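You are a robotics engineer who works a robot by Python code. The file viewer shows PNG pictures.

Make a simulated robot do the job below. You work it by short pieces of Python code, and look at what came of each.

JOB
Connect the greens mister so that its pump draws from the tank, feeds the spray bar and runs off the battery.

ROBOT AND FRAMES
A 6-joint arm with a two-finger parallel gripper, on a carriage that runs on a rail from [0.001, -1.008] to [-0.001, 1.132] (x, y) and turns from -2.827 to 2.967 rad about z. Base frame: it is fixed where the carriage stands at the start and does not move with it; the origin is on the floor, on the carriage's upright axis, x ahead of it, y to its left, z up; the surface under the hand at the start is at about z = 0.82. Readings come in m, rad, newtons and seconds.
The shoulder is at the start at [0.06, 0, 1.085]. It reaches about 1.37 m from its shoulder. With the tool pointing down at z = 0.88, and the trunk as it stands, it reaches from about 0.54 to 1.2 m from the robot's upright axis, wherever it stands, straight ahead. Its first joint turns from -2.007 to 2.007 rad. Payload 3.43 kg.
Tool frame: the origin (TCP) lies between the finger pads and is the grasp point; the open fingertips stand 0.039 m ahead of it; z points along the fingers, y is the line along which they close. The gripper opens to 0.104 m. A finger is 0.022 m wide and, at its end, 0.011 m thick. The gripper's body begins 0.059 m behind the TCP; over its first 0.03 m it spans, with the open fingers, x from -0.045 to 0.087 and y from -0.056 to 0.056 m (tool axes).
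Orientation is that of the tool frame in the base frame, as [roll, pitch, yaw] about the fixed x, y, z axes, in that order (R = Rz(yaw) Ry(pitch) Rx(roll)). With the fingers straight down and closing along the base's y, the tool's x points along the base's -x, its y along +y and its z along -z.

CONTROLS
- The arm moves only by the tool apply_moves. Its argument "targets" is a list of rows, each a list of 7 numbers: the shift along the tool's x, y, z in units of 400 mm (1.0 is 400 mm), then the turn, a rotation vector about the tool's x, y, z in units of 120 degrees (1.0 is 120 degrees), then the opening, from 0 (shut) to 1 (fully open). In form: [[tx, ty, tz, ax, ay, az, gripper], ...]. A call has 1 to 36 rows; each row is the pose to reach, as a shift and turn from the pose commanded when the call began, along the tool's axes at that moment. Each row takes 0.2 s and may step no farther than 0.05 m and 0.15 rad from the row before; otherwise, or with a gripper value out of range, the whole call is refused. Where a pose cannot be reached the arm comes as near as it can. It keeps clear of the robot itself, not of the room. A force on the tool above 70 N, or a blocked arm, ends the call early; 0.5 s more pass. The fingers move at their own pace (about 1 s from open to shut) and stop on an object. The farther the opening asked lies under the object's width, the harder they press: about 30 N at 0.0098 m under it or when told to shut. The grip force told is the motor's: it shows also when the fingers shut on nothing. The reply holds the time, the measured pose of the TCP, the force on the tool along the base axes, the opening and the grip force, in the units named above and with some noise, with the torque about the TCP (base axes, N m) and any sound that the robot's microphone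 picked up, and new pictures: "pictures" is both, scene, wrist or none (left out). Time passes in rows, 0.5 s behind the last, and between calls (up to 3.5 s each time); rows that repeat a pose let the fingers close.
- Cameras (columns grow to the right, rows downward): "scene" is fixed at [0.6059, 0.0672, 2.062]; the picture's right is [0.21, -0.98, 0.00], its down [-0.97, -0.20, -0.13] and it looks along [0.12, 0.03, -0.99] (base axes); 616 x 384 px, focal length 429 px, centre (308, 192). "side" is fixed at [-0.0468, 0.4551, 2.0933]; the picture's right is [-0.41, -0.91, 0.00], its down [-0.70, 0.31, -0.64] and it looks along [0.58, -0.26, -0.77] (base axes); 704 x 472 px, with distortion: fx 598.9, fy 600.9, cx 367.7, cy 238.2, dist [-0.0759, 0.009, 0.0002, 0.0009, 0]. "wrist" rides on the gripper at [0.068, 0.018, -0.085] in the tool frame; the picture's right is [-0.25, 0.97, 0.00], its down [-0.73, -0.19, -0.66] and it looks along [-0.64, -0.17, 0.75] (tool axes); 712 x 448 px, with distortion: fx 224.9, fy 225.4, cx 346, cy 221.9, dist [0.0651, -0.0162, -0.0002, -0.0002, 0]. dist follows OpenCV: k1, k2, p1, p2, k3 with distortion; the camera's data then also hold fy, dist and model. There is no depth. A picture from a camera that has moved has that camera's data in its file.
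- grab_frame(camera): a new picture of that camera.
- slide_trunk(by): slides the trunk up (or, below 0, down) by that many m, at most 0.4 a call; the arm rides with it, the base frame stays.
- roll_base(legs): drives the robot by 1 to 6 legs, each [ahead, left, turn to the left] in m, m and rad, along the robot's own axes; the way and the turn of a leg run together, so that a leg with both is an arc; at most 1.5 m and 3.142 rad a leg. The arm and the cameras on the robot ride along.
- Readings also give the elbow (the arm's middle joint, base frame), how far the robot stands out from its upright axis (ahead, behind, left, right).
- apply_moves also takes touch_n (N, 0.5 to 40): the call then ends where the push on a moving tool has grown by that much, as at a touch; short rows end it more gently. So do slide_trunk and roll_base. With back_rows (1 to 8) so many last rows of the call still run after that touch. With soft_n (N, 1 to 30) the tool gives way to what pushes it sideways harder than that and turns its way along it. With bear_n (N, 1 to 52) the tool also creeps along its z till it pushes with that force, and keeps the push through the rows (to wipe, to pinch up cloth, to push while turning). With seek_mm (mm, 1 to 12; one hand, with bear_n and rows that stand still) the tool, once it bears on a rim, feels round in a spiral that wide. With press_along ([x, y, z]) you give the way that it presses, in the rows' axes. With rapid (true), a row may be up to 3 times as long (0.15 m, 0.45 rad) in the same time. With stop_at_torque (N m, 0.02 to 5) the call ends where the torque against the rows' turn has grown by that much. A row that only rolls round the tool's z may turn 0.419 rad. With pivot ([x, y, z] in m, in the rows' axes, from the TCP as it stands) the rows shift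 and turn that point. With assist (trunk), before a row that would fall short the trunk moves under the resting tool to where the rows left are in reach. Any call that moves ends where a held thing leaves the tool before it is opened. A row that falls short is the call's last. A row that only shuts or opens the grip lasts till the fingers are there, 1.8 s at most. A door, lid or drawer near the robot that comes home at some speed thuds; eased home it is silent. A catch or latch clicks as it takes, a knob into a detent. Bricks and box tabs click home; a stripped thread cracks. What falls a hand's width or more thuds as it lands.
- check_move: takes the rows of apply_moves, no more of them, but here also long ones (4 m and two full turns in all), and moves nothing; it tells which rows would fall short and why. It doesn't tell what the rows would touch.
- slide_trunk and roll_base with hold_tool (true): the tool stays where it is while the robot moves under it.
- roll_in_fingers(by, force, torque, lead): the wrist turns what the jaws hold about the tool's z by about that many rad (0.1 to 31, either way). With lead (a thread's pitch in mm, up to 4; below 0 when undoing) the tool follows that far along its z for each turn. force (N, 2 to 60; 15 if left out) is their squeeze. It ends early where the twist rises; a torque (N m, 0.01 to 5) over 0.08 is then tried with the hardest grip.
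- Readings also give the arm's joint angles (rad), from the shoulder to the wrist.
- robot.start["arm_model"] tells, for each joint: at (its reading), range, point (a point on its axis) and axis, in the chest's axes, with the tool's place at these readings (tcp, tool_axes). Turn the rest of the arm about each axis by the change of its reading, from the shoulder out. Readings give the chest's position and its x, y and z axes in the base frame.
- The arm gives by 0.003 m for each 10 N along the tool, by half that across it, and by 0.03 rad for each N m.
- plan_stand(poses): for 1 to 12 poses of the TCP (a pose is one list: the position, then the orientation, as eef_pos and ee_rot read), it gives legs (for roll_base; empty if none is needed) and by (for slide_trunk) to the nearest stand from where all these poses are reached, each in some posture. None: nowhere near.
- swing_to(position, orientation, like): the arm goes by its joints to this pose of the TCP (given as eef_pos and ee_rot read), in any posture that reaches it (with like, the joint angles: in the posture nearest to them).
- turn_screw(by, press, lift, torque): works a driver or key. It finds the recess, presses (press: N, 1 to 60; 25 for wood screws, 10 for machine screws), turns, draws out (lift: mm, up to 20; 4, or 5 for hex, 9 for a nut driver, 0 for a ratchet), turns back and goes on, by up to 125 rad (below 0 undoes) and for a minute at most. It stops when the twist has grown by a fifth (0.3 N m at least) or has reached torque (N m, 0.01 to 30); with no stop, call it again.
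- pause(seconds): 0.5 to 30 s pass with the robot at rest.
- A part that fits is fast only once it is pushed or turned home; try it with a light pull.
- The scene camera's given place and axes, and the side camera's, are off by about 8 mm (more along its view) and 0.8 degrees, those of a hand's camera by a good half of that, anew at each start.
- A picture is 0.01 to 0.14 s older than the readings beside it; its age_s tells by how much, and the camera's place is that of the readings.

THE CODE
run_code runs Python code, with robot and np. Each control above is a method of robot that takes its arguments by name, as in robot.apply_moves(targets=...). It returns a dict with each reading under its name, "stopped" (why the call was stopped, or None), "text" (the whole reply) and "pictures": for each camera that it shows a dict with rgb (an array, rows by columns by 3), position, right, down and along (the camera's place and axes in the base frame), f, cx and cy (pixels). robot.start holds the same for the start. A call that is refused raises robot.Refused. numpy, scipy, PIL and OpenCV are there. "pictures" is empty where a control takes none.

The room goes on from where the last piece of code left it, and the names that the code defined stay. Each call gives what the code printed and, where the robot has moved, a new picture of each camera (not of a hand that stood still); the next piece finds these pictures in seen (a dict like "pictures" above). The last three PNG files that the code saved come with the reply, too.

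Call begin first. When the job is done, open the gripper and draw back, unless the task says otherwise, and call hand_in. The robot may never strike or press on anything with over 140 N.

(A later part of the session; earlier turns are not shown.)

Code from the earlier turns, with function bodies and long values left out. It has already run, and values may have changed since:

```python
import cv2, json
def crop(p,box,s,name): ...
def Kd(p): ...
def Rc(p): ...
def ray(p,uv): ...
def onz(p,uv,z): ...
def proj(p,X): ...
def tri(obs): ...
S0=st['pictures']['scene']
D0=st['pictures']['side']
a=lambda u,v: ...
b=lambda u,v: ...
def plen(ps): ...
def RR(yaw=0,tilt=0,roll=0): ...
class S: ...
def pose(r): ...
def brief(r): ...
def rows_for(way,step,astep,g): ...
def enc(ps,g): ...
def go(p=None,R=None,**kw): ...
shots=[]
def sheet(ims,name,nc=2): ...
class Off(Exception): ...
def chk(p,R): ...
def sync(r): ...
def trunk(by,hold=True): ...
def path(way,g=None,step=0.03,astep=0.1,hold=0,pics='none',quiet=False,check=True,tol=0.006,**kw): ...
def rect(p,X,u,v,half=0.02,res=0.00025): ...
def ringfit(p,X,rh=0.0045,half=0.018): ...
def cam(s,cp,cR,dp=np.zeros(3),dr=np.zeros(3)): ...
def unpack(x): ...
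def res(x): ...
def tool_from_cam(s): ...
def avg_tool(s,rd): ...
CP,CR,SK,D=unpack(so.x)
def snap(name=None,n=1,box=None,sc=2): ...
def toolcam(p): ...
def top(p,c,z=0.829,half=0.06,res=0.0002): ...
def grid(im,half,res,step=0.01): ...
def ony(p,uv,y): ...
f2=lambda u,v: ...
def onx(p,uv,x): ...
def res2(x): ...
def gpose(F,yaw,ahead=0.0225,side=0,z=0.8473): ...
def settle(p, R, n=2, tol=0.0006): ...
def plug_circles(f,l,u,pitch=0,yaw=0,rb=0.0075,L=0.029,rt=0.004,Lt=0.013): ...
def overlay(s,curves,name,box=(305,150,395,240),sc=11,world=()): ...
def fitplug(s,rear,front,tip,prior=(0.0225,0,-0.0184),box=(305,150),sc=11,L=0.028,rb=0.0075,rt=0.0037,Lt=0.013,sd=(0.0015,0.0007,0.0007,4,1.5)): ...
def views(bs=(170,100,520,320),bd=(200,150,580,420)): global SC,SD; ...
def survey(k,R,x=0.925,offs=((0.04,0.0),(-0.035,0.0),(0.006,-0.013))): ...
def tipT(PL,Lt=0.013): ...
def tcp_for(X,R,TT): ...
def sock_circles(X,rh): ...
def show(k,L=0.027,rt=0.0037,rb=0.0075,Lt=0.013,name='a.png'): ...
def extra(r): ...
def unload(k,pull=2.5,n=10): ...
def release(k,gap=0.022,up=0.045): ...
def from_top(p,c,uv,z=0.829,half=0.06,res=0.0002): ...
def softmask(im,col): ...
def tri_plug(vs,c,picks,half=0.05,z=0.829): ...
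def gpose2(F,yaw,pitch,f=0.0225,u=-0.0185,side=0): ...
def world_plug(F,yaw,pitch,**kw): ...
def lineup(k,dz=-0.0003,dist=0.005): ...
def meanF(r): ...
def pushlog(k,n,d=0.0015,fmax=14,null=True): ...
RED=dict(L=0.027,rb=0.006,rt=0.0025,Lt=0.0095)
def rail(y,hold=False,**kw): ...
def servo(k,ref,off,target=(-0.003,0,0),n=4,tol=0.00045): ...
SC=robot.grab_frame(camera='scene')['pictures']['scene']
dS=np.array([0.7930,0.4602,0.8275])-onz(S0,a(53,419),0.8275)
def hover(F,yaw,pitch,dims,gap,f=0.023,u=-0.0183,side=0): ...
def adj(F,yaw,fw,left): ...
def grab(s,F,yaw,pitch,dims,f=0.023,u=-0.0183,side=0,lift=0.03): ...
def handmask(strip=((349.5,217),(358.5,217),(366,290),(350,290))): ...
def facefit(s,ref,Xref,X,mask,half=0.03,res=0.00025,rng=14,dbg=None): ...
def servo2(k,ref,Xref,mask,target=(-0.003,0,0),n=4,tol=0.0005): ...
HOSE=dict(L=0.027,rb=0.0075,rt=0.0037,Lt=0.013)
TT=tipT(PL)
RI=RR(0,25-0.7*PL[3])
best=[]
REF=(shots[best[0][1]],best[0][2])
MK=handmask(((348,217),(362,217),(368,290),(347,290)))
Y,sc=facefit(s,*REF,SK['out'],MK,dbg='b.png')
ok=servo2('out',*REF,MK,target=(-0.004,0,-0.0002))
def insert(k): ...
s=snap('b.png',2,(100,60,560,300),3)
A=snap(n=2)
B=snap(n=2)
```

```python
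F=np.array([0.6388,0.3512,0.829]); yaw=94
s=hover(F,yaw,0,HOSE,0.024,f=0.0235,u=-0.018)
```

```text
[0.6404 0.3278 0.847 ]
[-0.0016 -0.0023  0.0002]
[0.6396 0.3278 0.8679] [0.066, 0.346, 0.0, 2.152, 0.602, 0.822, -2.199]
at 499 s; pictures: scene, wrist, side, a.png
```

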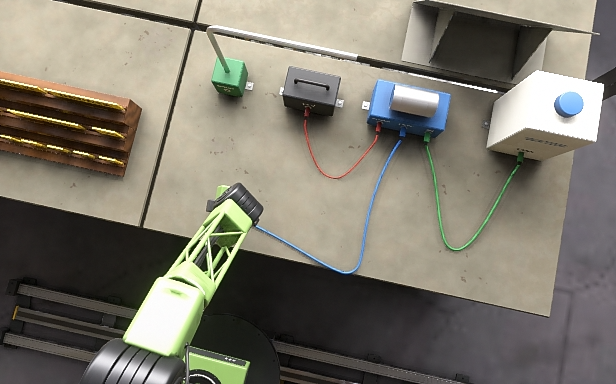

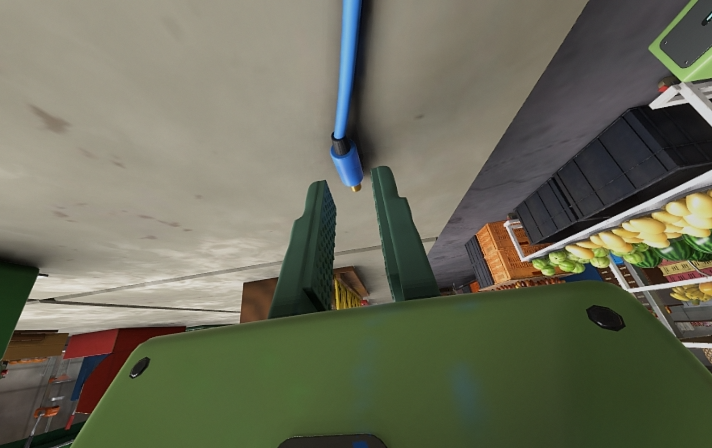

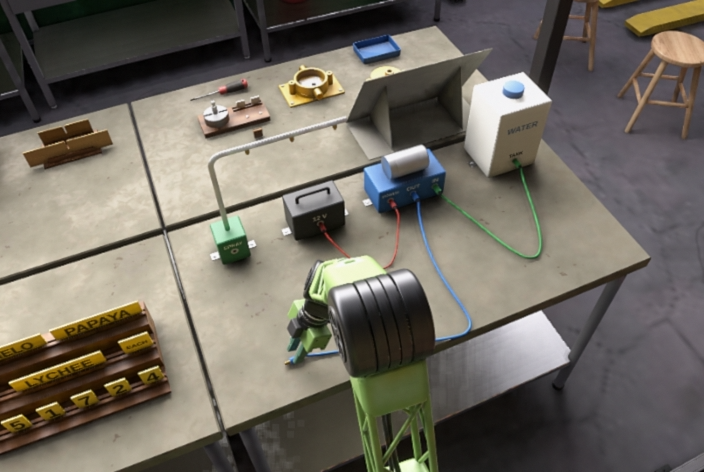

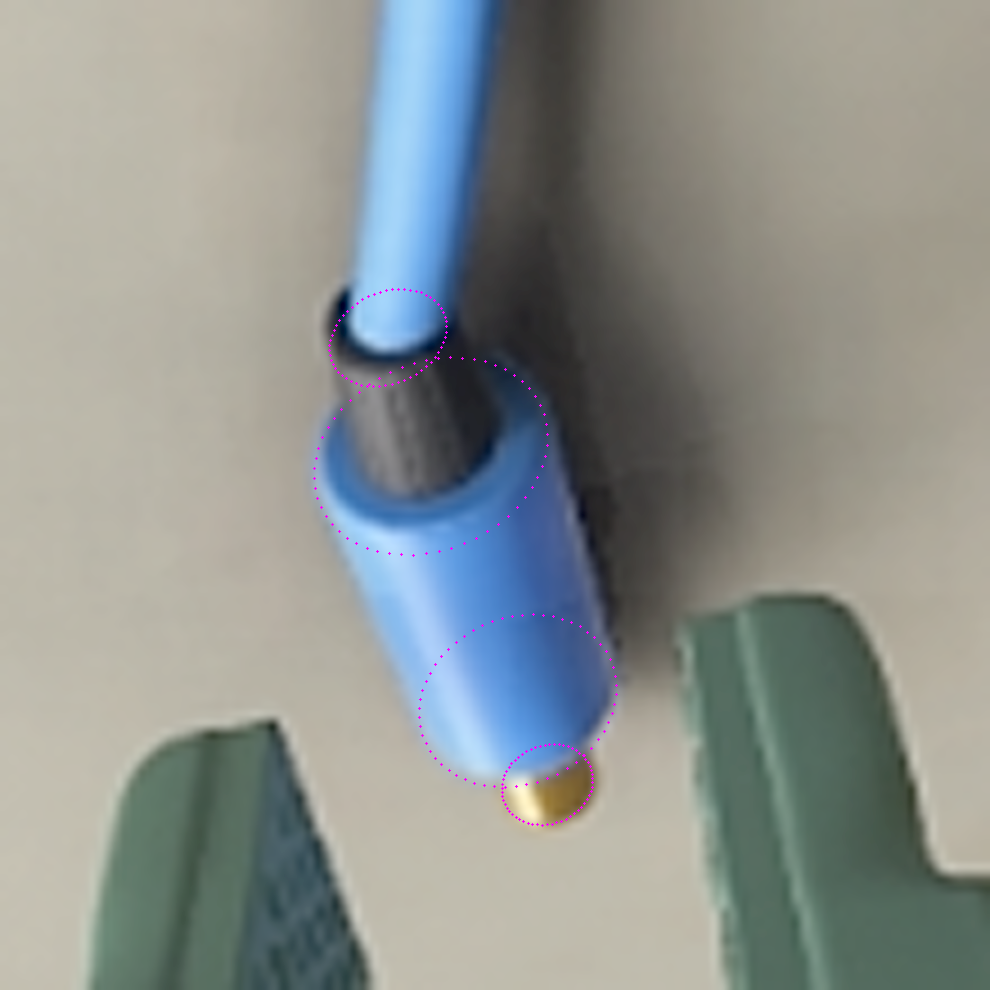

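```python
s=grab(s,adj(F,yaw,-0.0008,0.0002),94,0,HOSE,f=0.0235,u=-0.018)
```

```text
STOPPED: stopped in row 11: the force on the tool changed by as much as was asked; the commanded pose now lies on the row's line, as far along as the tool got
t 502.9 p [0.6398 0.3256 0.8483] dp [0. 0. 0.] dR [0. 0. 0.] F [-0.3, 0.1, 0.7] T [0.02, 0.0, -0.01] gap 0.0241 gf 0.1 stop stopped in row 11: the force on the tool changed by as much as was asked; the commanded pose now lies on the row's line, as far along as the tool got []
off [-0.001  -0.0008  0.0006]
t 504.6 p [0.6386 0.3257 0.8478] dp [-1.2  0.1 -0.5] dR [-0.1  -0.22 -0.1 ] F [-0.2, -0.1, 0.4] T [-0.01, 0.02, -0.01] gap 0.0146 gf 29.6 stop None []
t 505.8 p [0.6406 0.3266 0.8775] dp [ 0.8  1.  -0.8] dR [-0.11 -0.11 -0.05] F [0.1, -0.2, -0.6] T [-0.02, -0.03, -0.02] gap 0.0146 gf 29.7 stop None []
at 506 s; pictures: scene, wrist, side, b.png, a.png
```

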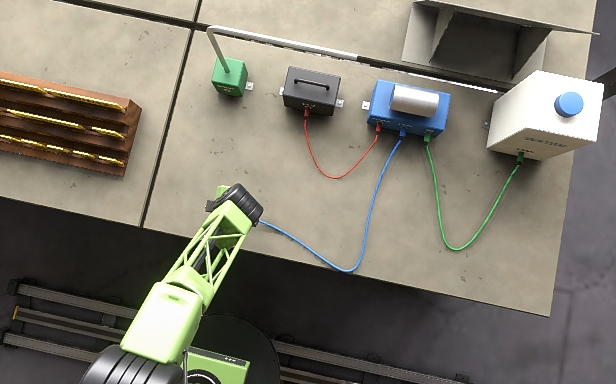

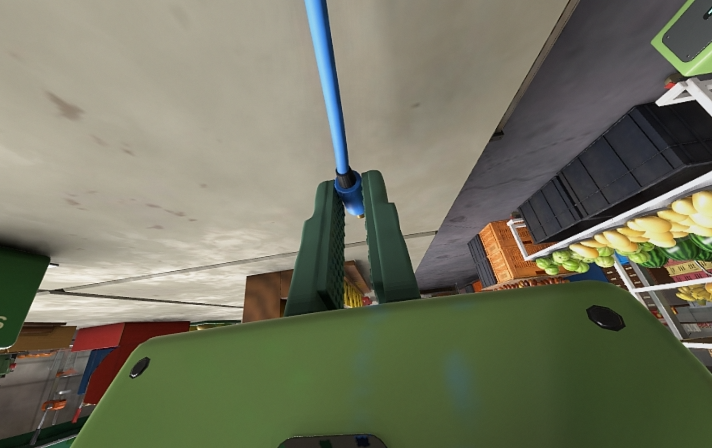

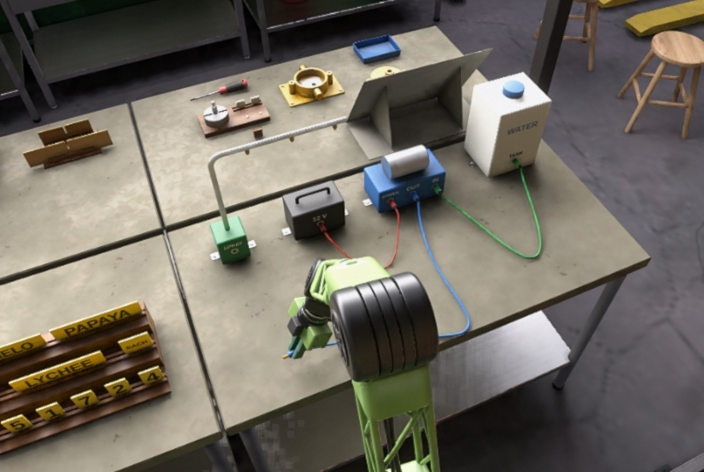

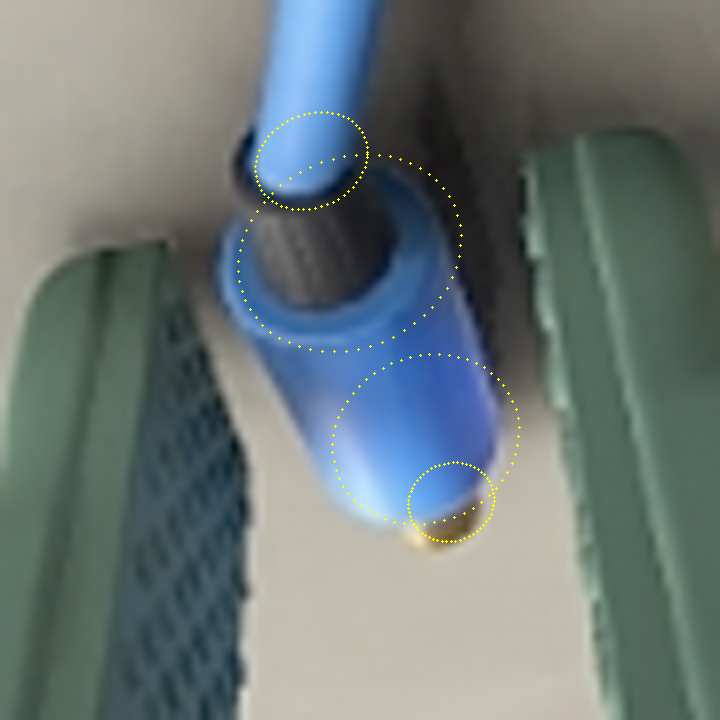

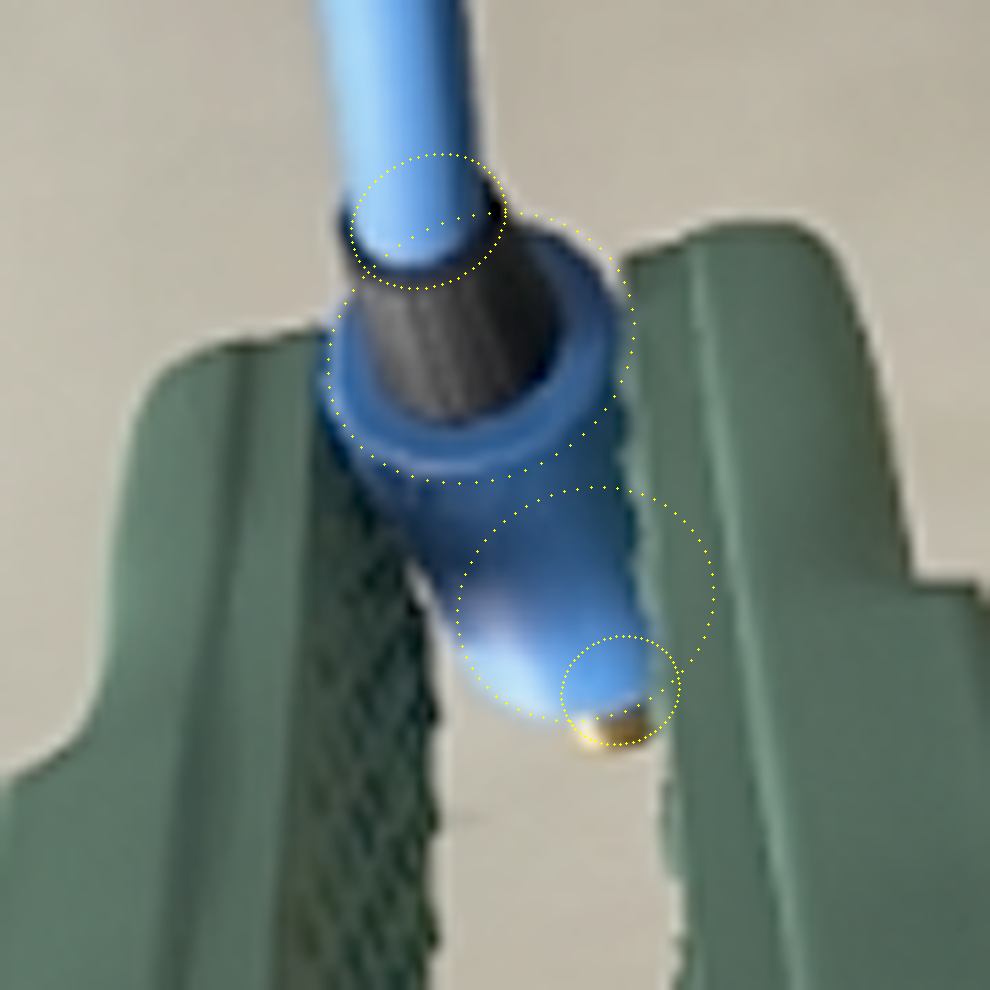

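```python
PL=fitplug(s,[(318,375),(335,425),(380,465),(440,477),(510,460),(620,320),(600,268),(558,228)],[(452,650),(480,693),(520,715),(570,720),(635,698)],[(575,735),(600,754),(640,744)],prior=(0.0238,0,-0.0185),**HOSE)
TT=tipT(PL); RI=RR(0,25-0.6*PL[3])
path([((0.73,0.35,0.89),RR(70,25)),((0.82,0.36,0.89),RR(35,25)),((0.90,0.37,0.89),RI)],step=0.012,astep=0.07)
rail(0.36,hold=True)
ob=survey('spray',RI,offs=((-0.05,-0.004),(0.006,-0.012)))
s=show('spray')
```

```text
plug [ 24.4366  -0.6377 -18.4036   1.366    0.3341] cost 2.9719099980058017
t 511.8 p [0.902  0.3687 0.889 ] dp [ 2.  -1.3 -1. ] dR [-0.19 -0.17 -0.05] F [-0.1, 1.0, -0.2] T [-0.01, 0.0, 0.01] gap 0.0146 gf 30.2 stop None []
t 513.9 p [0.9017 0.3689 0.8888] dp [0. 0. 0.] dR [0. 0. 0.] F [0.2, -0.4, 0.2] T [0.0, -0.01, 0.03] gap 0.0146 gf 30.5 stop None []
base [-0.001, 0.3601, 0.7689] [0.0007, 0.3612, -0.029] [-0.047, 0.506, 0.0, 1.778, -0.021, 0.431, 0.031]
spray -0.05 -0.004 [0.9796 0.3818 0.8657] 0.985
spray 0.006 -0.012 [0.9796 0.3824 0.8651] 0.75
tip-socket mm [-18.2   5.7 -13.7] F [0.7, 0.0, -0.5] T [-0.03, 0.01, 0.0] gap 0.0146
at 518 s; pictures: scene, wrist, side, b.png, a.png
```

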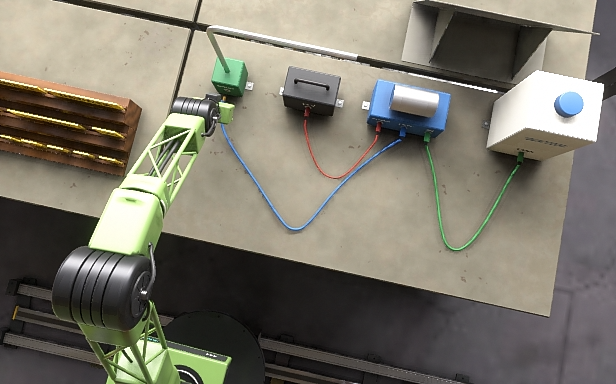

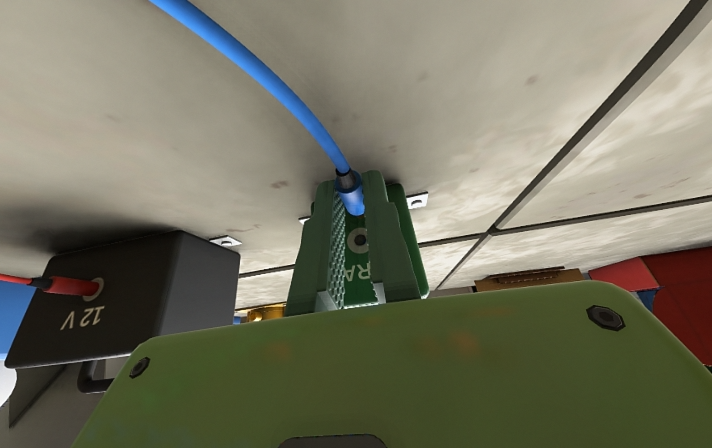

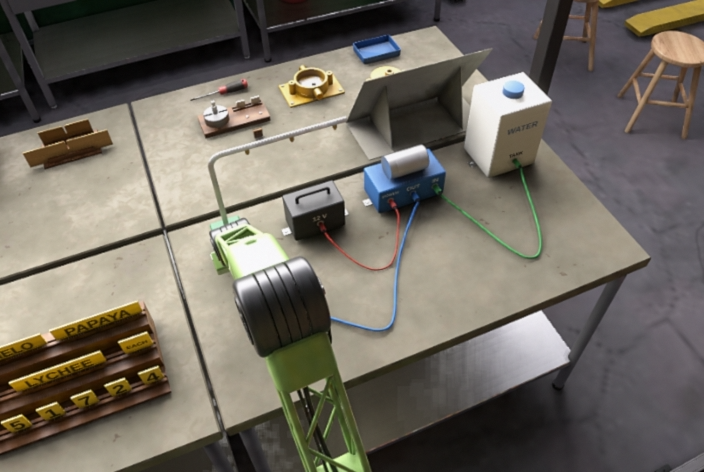

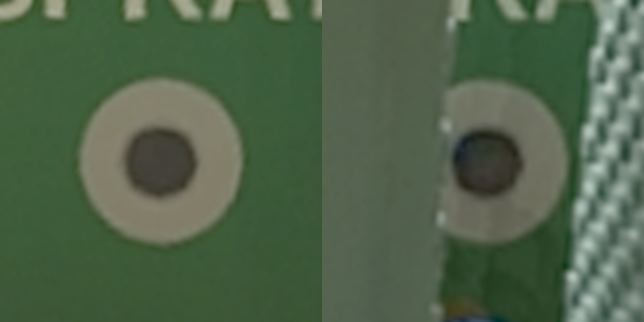

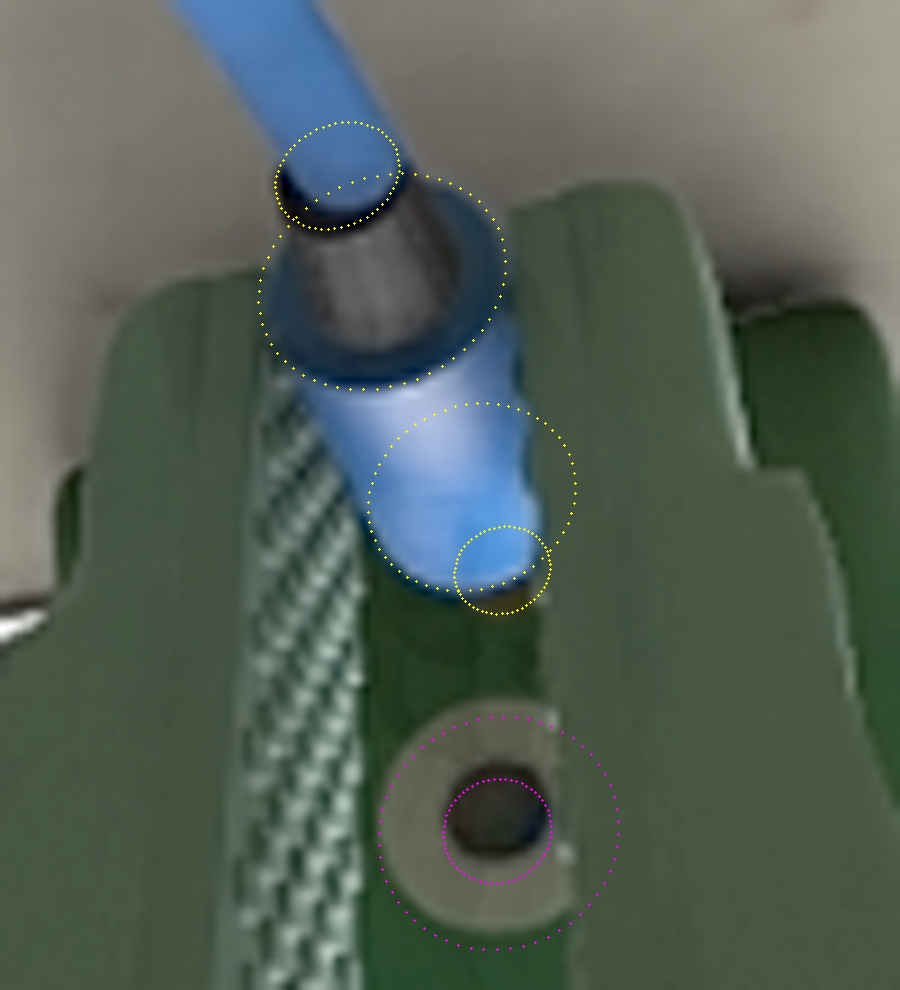

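```python
SK['spray']=np.array([0.9796,0.3818,0.8655]); REF=(ob[0][0],ob[0][2]); MK=handmask(((348,219),(362,219),(368,290),(347,290)))
lineup('spray',dz=0)
ok=servo2('spray',*REF,MK,target=(-0.004,0.0002,0)); print(ok)
if ok: insert('spray')
s=show('spray')
```

```text
[-0.0008  0.0009 -0.0003]
0.944 [0.   0.09 0.68] [ 0.17  0.65 -0.69]
0.949 [0.   0.24 1.01] [ 0.43 -0.32  0.31]
True
[-1.6  0.4  1.4] [-0.01, 0.02, 0.01] 0.0146 ['mean force: [0.21, -0.56, 0.04]']
[-1.5 -0.3  1.2] [-0.03, 0.03, 0.05] 0.0146 ['mean force: [0.15, -0.07, -0.62]']
[ 1.3 -1.  -0. ] [0.0, -0.01, 0.05] 0.0146 ['mean force: [-0.37, 0.24, 0.12]']
[ 1.8 -0.7  0.7] [-0.06, -0.03, 0.04] 0.0146 ['mean force: [-0.85, 0.56, 1.07]']
[3.  0.2 1.1] [0.0, 0.08, 0.01] 0.0146 ['mean force: [-2.47, -0.52, 0.03]']
[4.  0.3 0.4] [-0.03, 0.07, -0.01] 0.0146 ['mean force: [-3.77, -1.23, -0.7]']
[4.3 0.1 0.7] [0.0, 0.01, -0.04] 0.0146 ['mean force: [-2.16, -1.36, 0.11]']
[ 6.8 -0.2  0.2] [-0.04, 0.07, -0.05] 0.0146 ['mean force: [-3.6, -1.14, -0.25]']
[ 8.1 -0.1  1.4] [-0.03, 0.14, -0.01] 0.0146 ['mean force: [-6.25, -0.44, -0.13]']
[ 8.3 -0.1  1.4] [0.0, 0.16, 0.07] 0.0146 ['mean force: [-7.4, 1.03, -0.26]']
[8.8 0.4 0.9] [0.01, 0.16, 0.08] 0.0146 ['mean force: [-9.59, 1.42, 1.51]']
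[9.2 0.2 0.8] [-0.01, 0.15, 0.1] 0.0146 ['mean force: [-9.11, 0.61, 1.26]']
[10.6  0.2  2.2] [0.0, 0.21, 0.08] 0.0146 ['mean force: [-9.19, 1.19, -0.66]', 'heard: snap']
[12.1 -0.7  1.1] [0.0, 0.2, 0.03] 0.0146 ['mean force: [-11.67, 0.61, -1.38]']
[12.1 -0.7  1.1] [-0.01, 0.23, 0.01] 0.0146 ['mean force: [-11.21, 0.83, -2.08]']
[12.1 -0.7  1.1] [0.01, 0.26, 0.06] 0.0146 ['mean force: [-15.3, 0.54, -2.21]']
[12.1 -0.8  1.1] [0.07, 0.31, 0.08] 0.0146 ['mean force: [-19.34, 2.23, -2.54]']
tip-socket mm [12.9 -0.8  1.4] F [-19.9, 2.4, -2.8] T [0.05, 0.3, 0.06] gap 0.0146
at 541 s; pictures: scene, wrist, side, b.png, a.png
```

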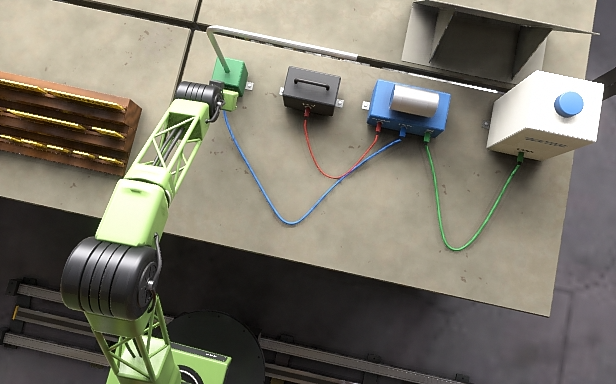

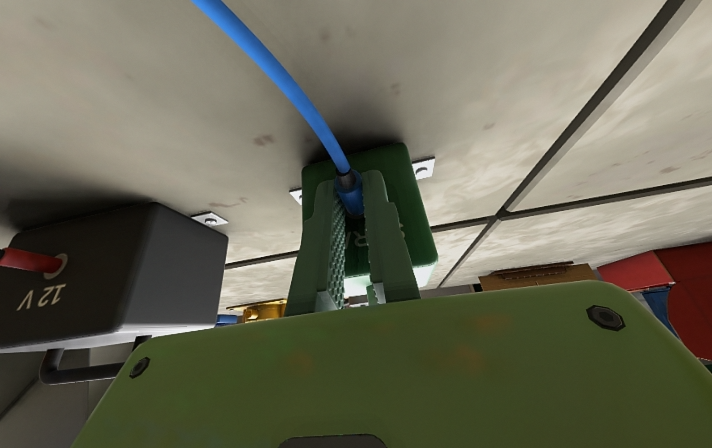

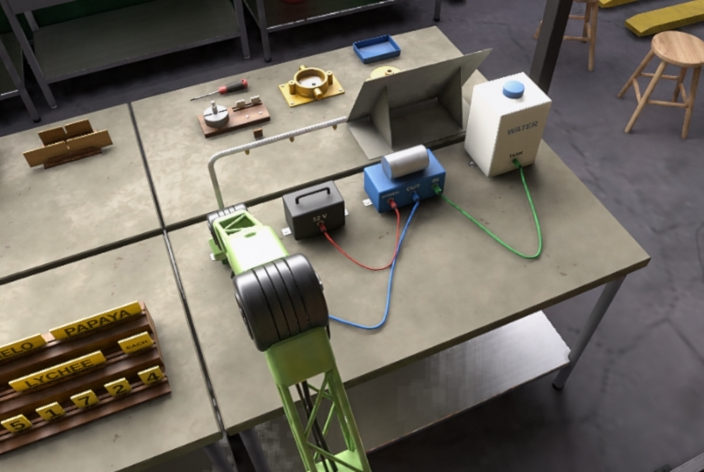

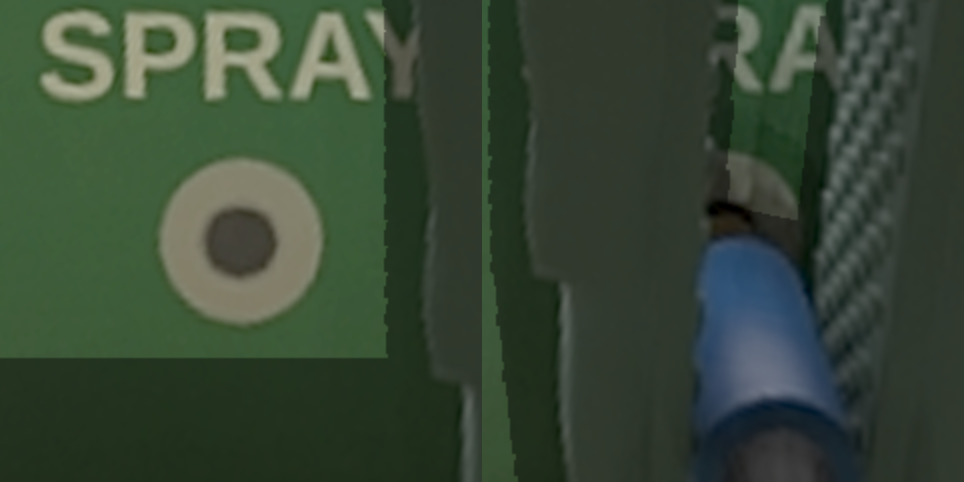

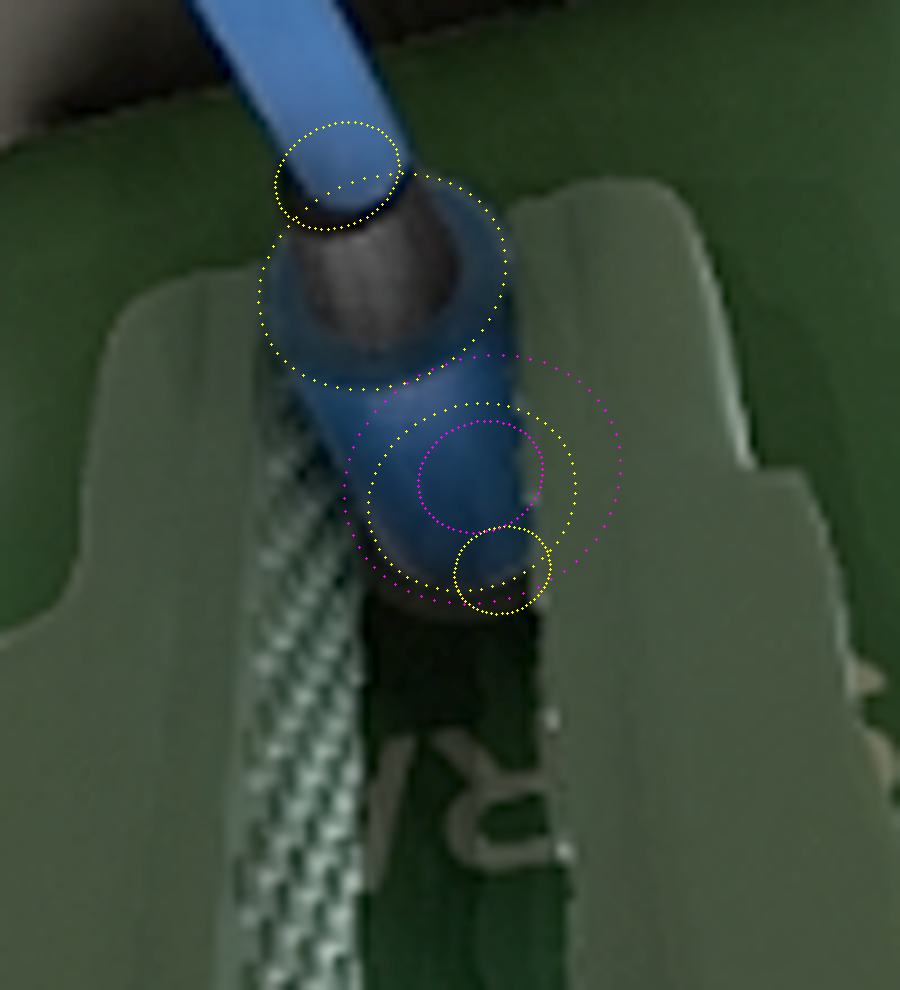

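```python
unload('spray',pull=2)
release('spray')
go((0.87,0.37,0.97),RR(0,10),step=0.015,g=1.0)
I={}
def rail2(y):
    r=robot.roll_base(legs=[[0,float(y-S.r['chest position'][1]),0]]); sync(r)
    if r['stopped']: raise Off(r['text'])
for y,ks in [(0.26,('spray','bat')),(-0.01,('pow','out')),(-0.34,('in','tank'))]:
    rail2(y); go((0.87,y,0.96),RR(0,10),step=0.015); s=snap(n=3)
    for k in ks:
        u=proj(s,SK[k]-[0.012,0,0])[0].astype(int); print(k,u)
        c=s['rgb'][max(0,u[1]-40):u[1]+40,max(0,u[0]-55):u[0]+55]
        I[k]=(255*(cv2.resize(np.ascontiguousarray(c),(440,320),interpolation=cv2.INTER_CUBIC)/255.)**0.65).astype(np.uint8)
sheet(I.values(),'a.png',3)
```

```text
[12.1 -0.7  1.1] [-15.6, 0.0, -0.6] ['mean force: [-15.36, 1.0, -0.08]']
[12.1 -0.7  1.1] [-16.0, -0.4, -0.5] ['mean force: [-15.25, 0.85, 0.47]']
[12.2 -0.5  1.2] [-10.8, -2.3, 1.6] ['mean force: [-11.53, -1.16, 0.57]']
[12.1 -0.8  1.1] [-7.3, -2.0, -0.2] ['mean force: [-6.9, -1.55, 1.07]']
[12.2 -0.7  1.2] [-4.2, 0.0, 1.7] ['mean force: [-3.94, -0.97, 1.38]']
[12.1 -0.6  1.2] [0.5, 0.1, 2.0] ['mean force: [0.78, -0.28, 2.4]']
[12.1 -0.6  1.1] [4.1, -0.2, 2.8] ['mean force: [3.98, 0.66, 2.6]']
t 549.0 p [0.9555 0.3808 0.8843] dp [ 1.6 -1.   0.2] dR [-0.19 -0.69  0.12] F [0.4, -0.2, 0.0] T [0.03, -0.02, 0.01] gap 0.0216 gf 0.0 stop None []
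['mean force: [-0.19, -0.03, -0.02]']
t 552.0 p [0.9344 0.3811 0.9305] dp [ 0.5 -0.7 -0.6] dR [-0.34 -0.29 -0.01] F [-0.2, -0.4, 0.3] T [-0.02, 0.02, -0.05] gap 0.0216 gf 0.0 stop None []
[]
t 553.6 p [0.8698 0.3707 0.9718] dp [-0.2  0.7  1.8] dR [-0.15 -0.08  0.07] F [0.4, -0.2, -1.0] T [-0.02, 0.05, -0.02] gap 0.1038 gf 0.0 stop None []
t 556.5 p [0.8685 0.2617 0.9584] dp [-1.5  1.7 -1.6] dR [-0.26 -0.08  0.05] F [-0.3, 0.0, 0.1] T [0.03, 0.02, 0.01] gap 0.1038 gf 0.1 stop None []
spray [489 181]
bat [269 227]
t 559.8 p [ 0.8695 -0.01    0.9609] dp [-0.5  0.   0.9] dR [-0.03 -0.08  0.03] F [0.6, -0.3, 0.1] T [-0.02, 0.04, -0.02] gap 0.1038 gf 0.1 stop None []
pow [317 216]
out [262 227]
t 563.1 p [ 0.8697 -0.3391  0.962 ] dp [-0.3  0.9  2. ] dR [-0.03 -0.08 -0.04] F [-0.4, -0.1, -0.4] T [0.03, 0.0, 0.04] gap 0.1038 gf 0.2 stop None []
in [499 176]
tank [253 228]
at 564 s; pictures: scene, wrist, side, a.png
```

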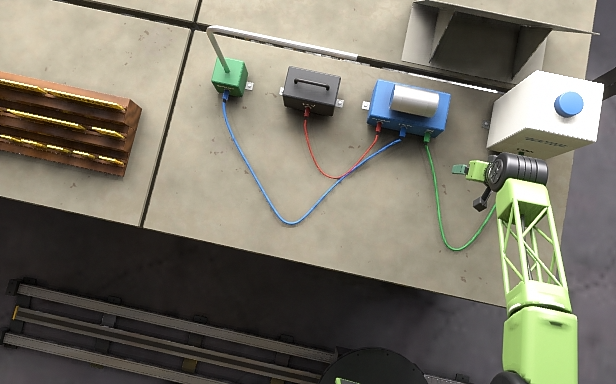

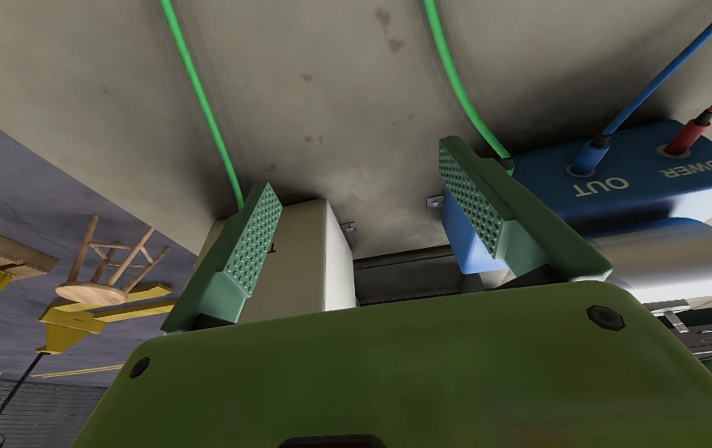

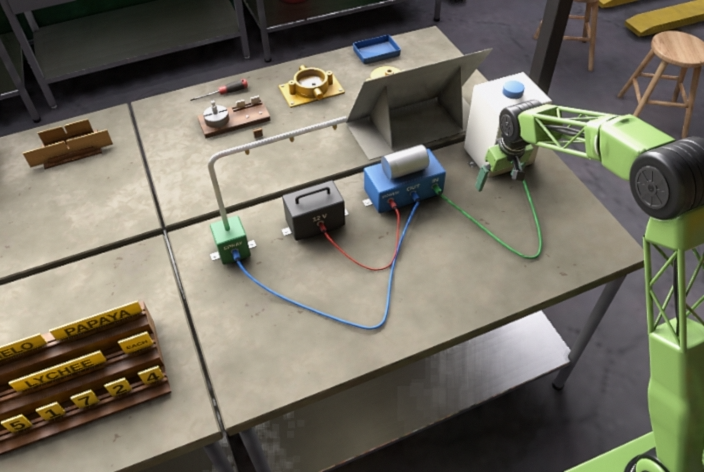

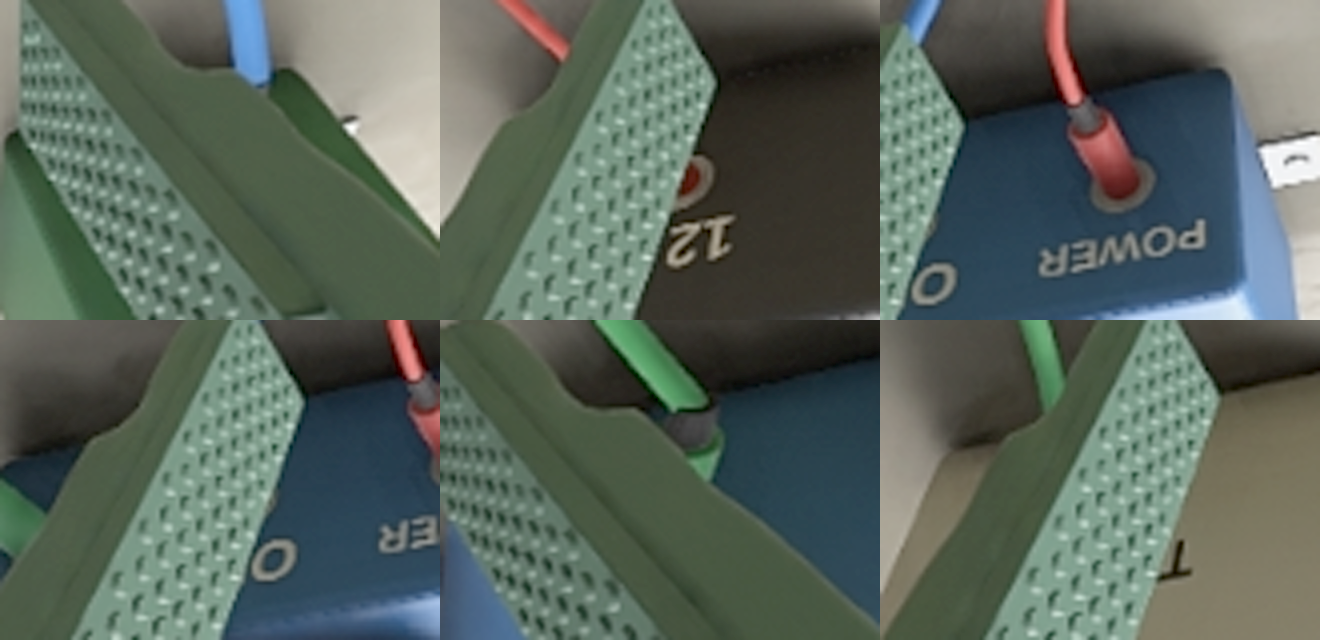

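```python
I={}
go((0.88,-0.34,1.02),RR(0,20),step=0.015,g=0.1)
for y,ks in [(-0.34,('tank','in')),(-0.01,('out','pow')),(0.26,('bat','spray'))]:
    if abs(y-S.r['chest position'][1])>0.03: rail2(y)
    go((0.88,y,1.02),RR(0,20),step=0.015,quiet=True); s=snap(n=3)
    for k in ks:
        u=proj(s,SK[k]-[0.012,0,0])[0].astype(int); dims=RED if k in('pow','bat') else HOSE
        I[k]=overlay(s,[],None,box=(u[0]-32,u[1]-28,u[0]+32,u[1]+28),sc=7,world=world_plug(SK[k],0,0,**dims)[1:3])
sheet(I.values(),'a.png',3)
```

```text
t 565.1 p [ 0.8797 -0.3409  1.0227] dp [-0.3 -0.9  2.7] dR [-0.19  0.23 -0.04] F [-0.7, 0.6, 0.2] T [0.0, 0.0, 0.0] gap 0.0105 gf 0.1 stop None []
at 573 s; pictures: scene, wrist, side, a.png
```

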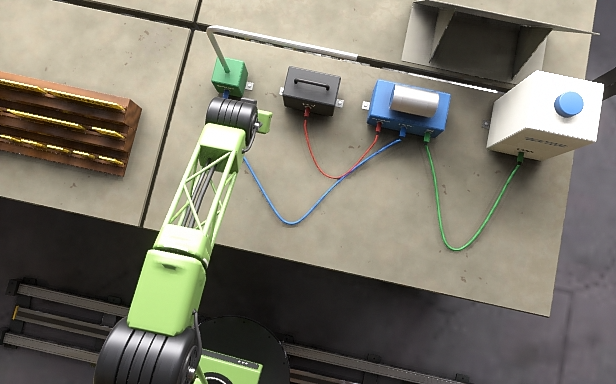

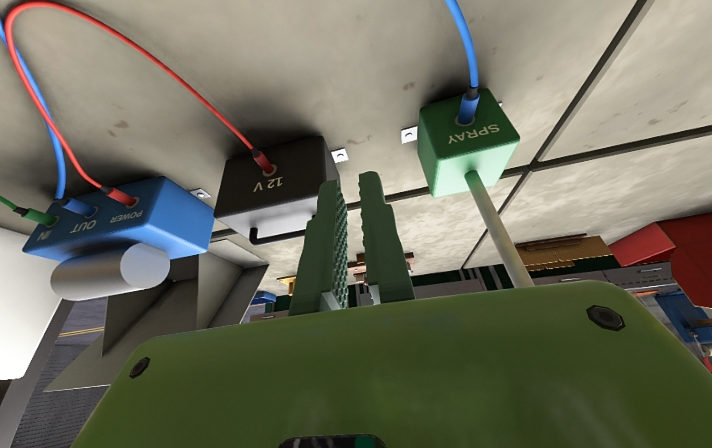

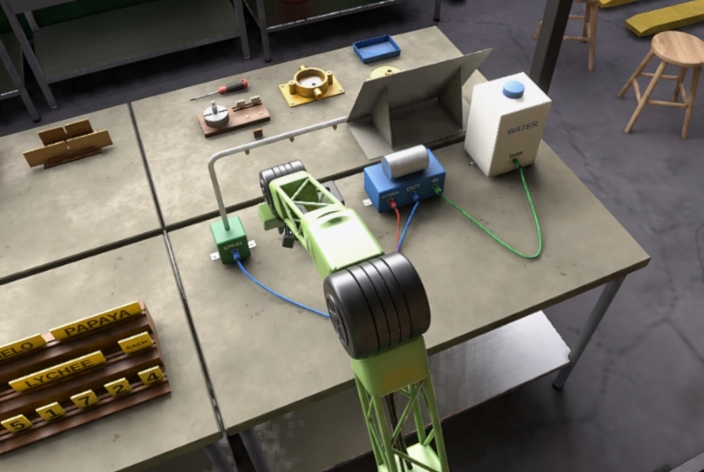

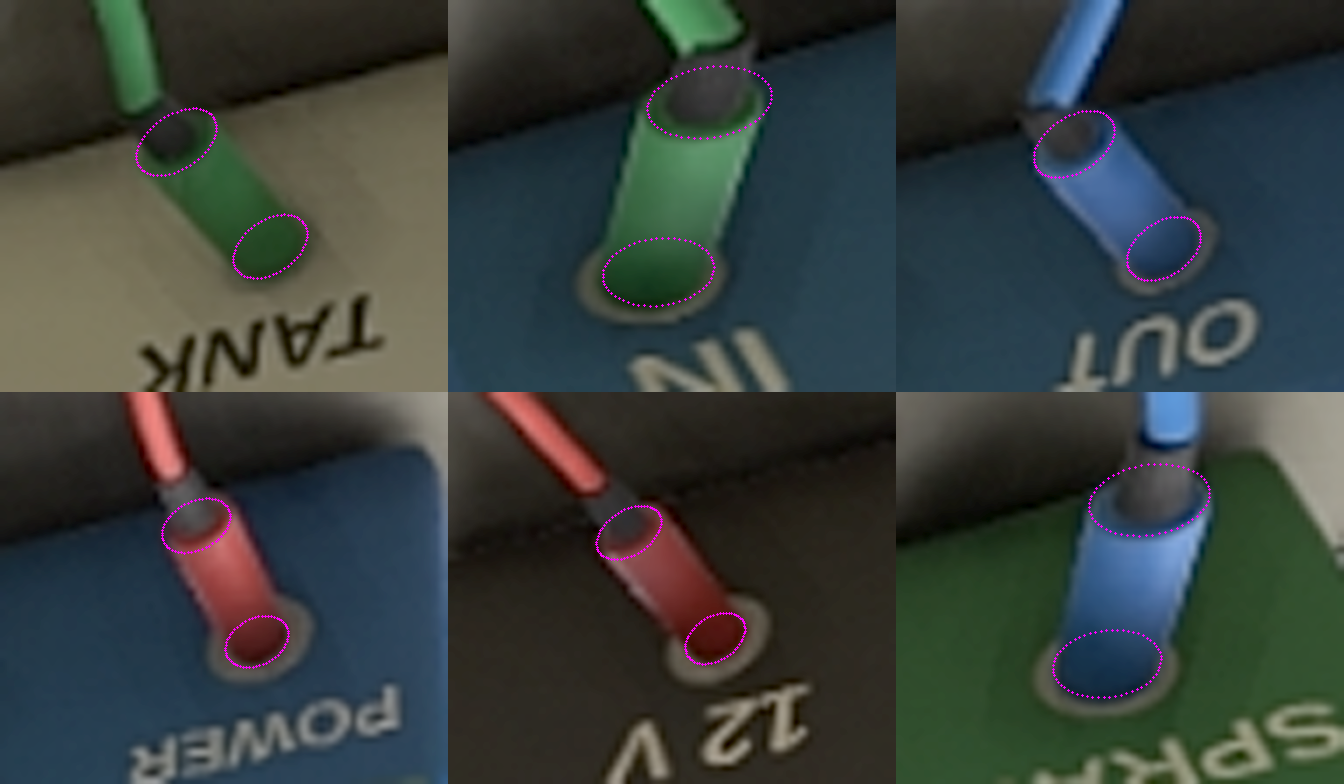

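```python
go((0.74,0.26,1.12),RR(0,0),step=0.02,g=1.0)
rail2(-0.45)
r=robot.pause(seconds=3); print(r['text'])
SC=robot.grab_frame(camera='scene')['pictures']['scene']; SD=robot.grab_frame(camera='side')['pictures']['side']
sheet([D0['rgb'],SD['rgb']],'a.png'); sheet([S0['rgb'],SC['rgb']],'b.png')
```

```text
t 575.1 p [0.7398 0.2628 1.1203] dp [-0.2  2.8  0.3] dR [ 0.32 -0.11 -0.09] F [0.8, 0.2, -0.3] T [-0.01, 0.0, -0.02] gap 0.1034 gf 0.0 stop None []
clock: 582.2
eef_pos: [0.7405, -0.4516, 1.1182]
ee_rot: [3.137, 0.002, -3.126]
force: [-0.5, 0.1, 0.3]
mean force: [0.09, -0.03, 0.12]
torque: [0.0, 0.02, 0.03]
finger_gap: 0.1034
gripper_force: 0.1
joint angles: [-0.052, 0.265, 0.0, 1.597, 0.005, 1.278, 0.012]
elbow: [0.286, -0.4641, 1.423]
trunk travel left (down, up): [-0.384, 0.606]
robot x, y, heading: [-0.0004, -0.472, -0.025]
stands out: [0.79, 0.247, 1.835, 0.77]
chest position: [-0.0005, -0.4707, 0.7697]
chest axes: [[0.9998, -0.0221, 0.0], [0.0221, 0.9998, 0.0], [0.0, 0.0, 1.0]]
stops so far: 1, the hardest at 74 N
at 582 s; pictures: scene, wrist, side, a.png, b.png
```

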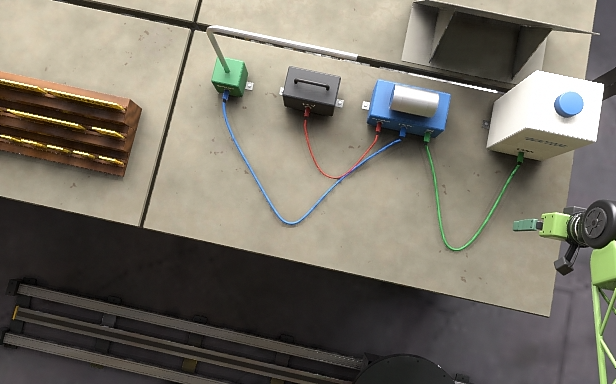

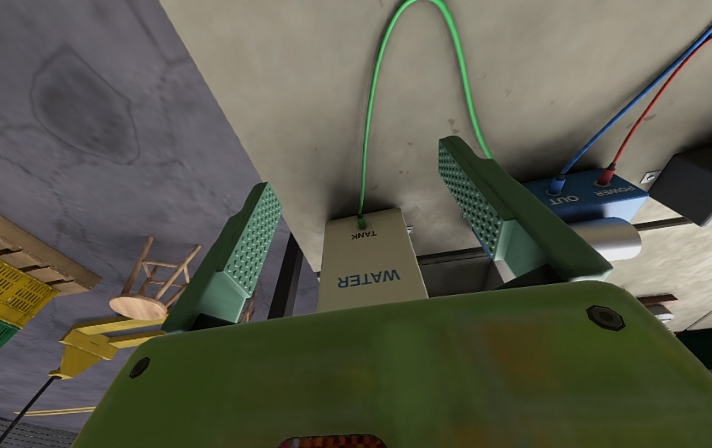

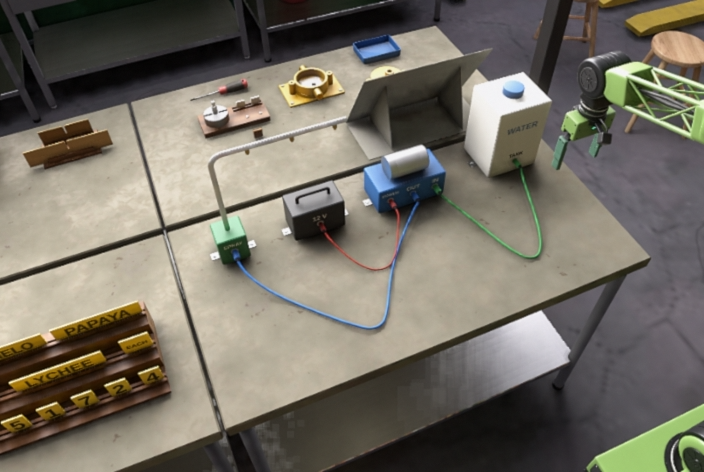

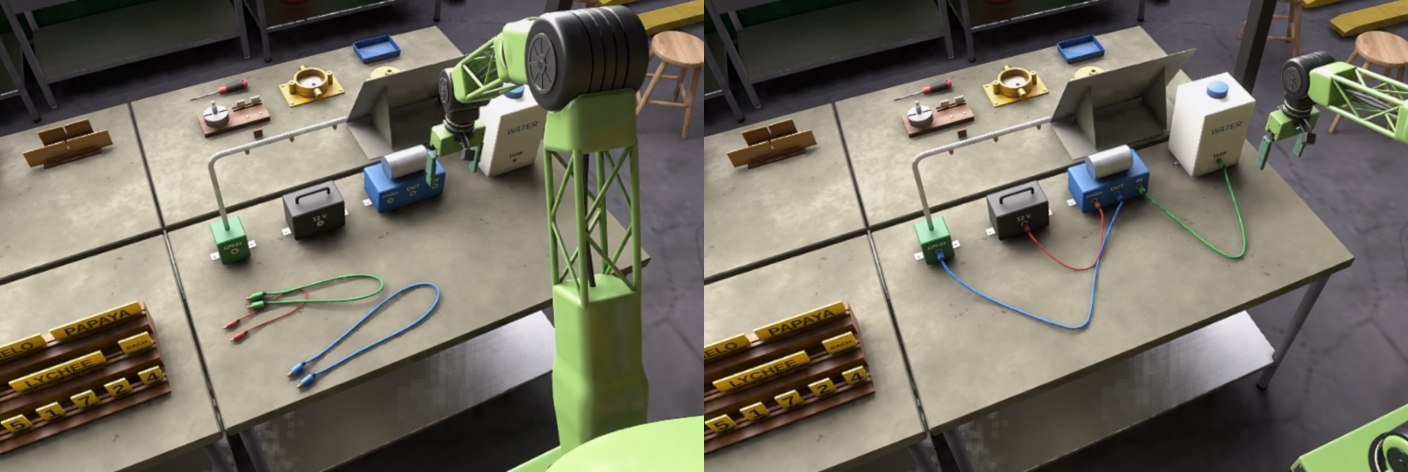

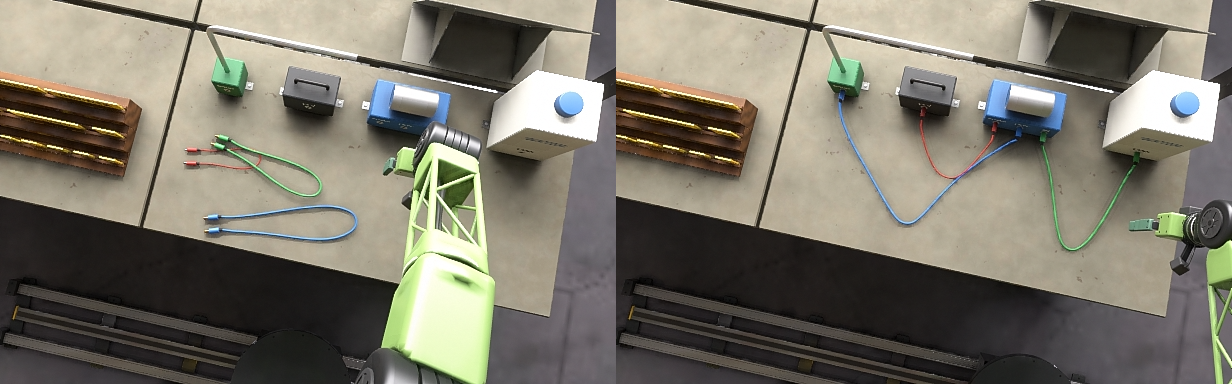

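Request:
hand_in()

```text
Handed in.
```

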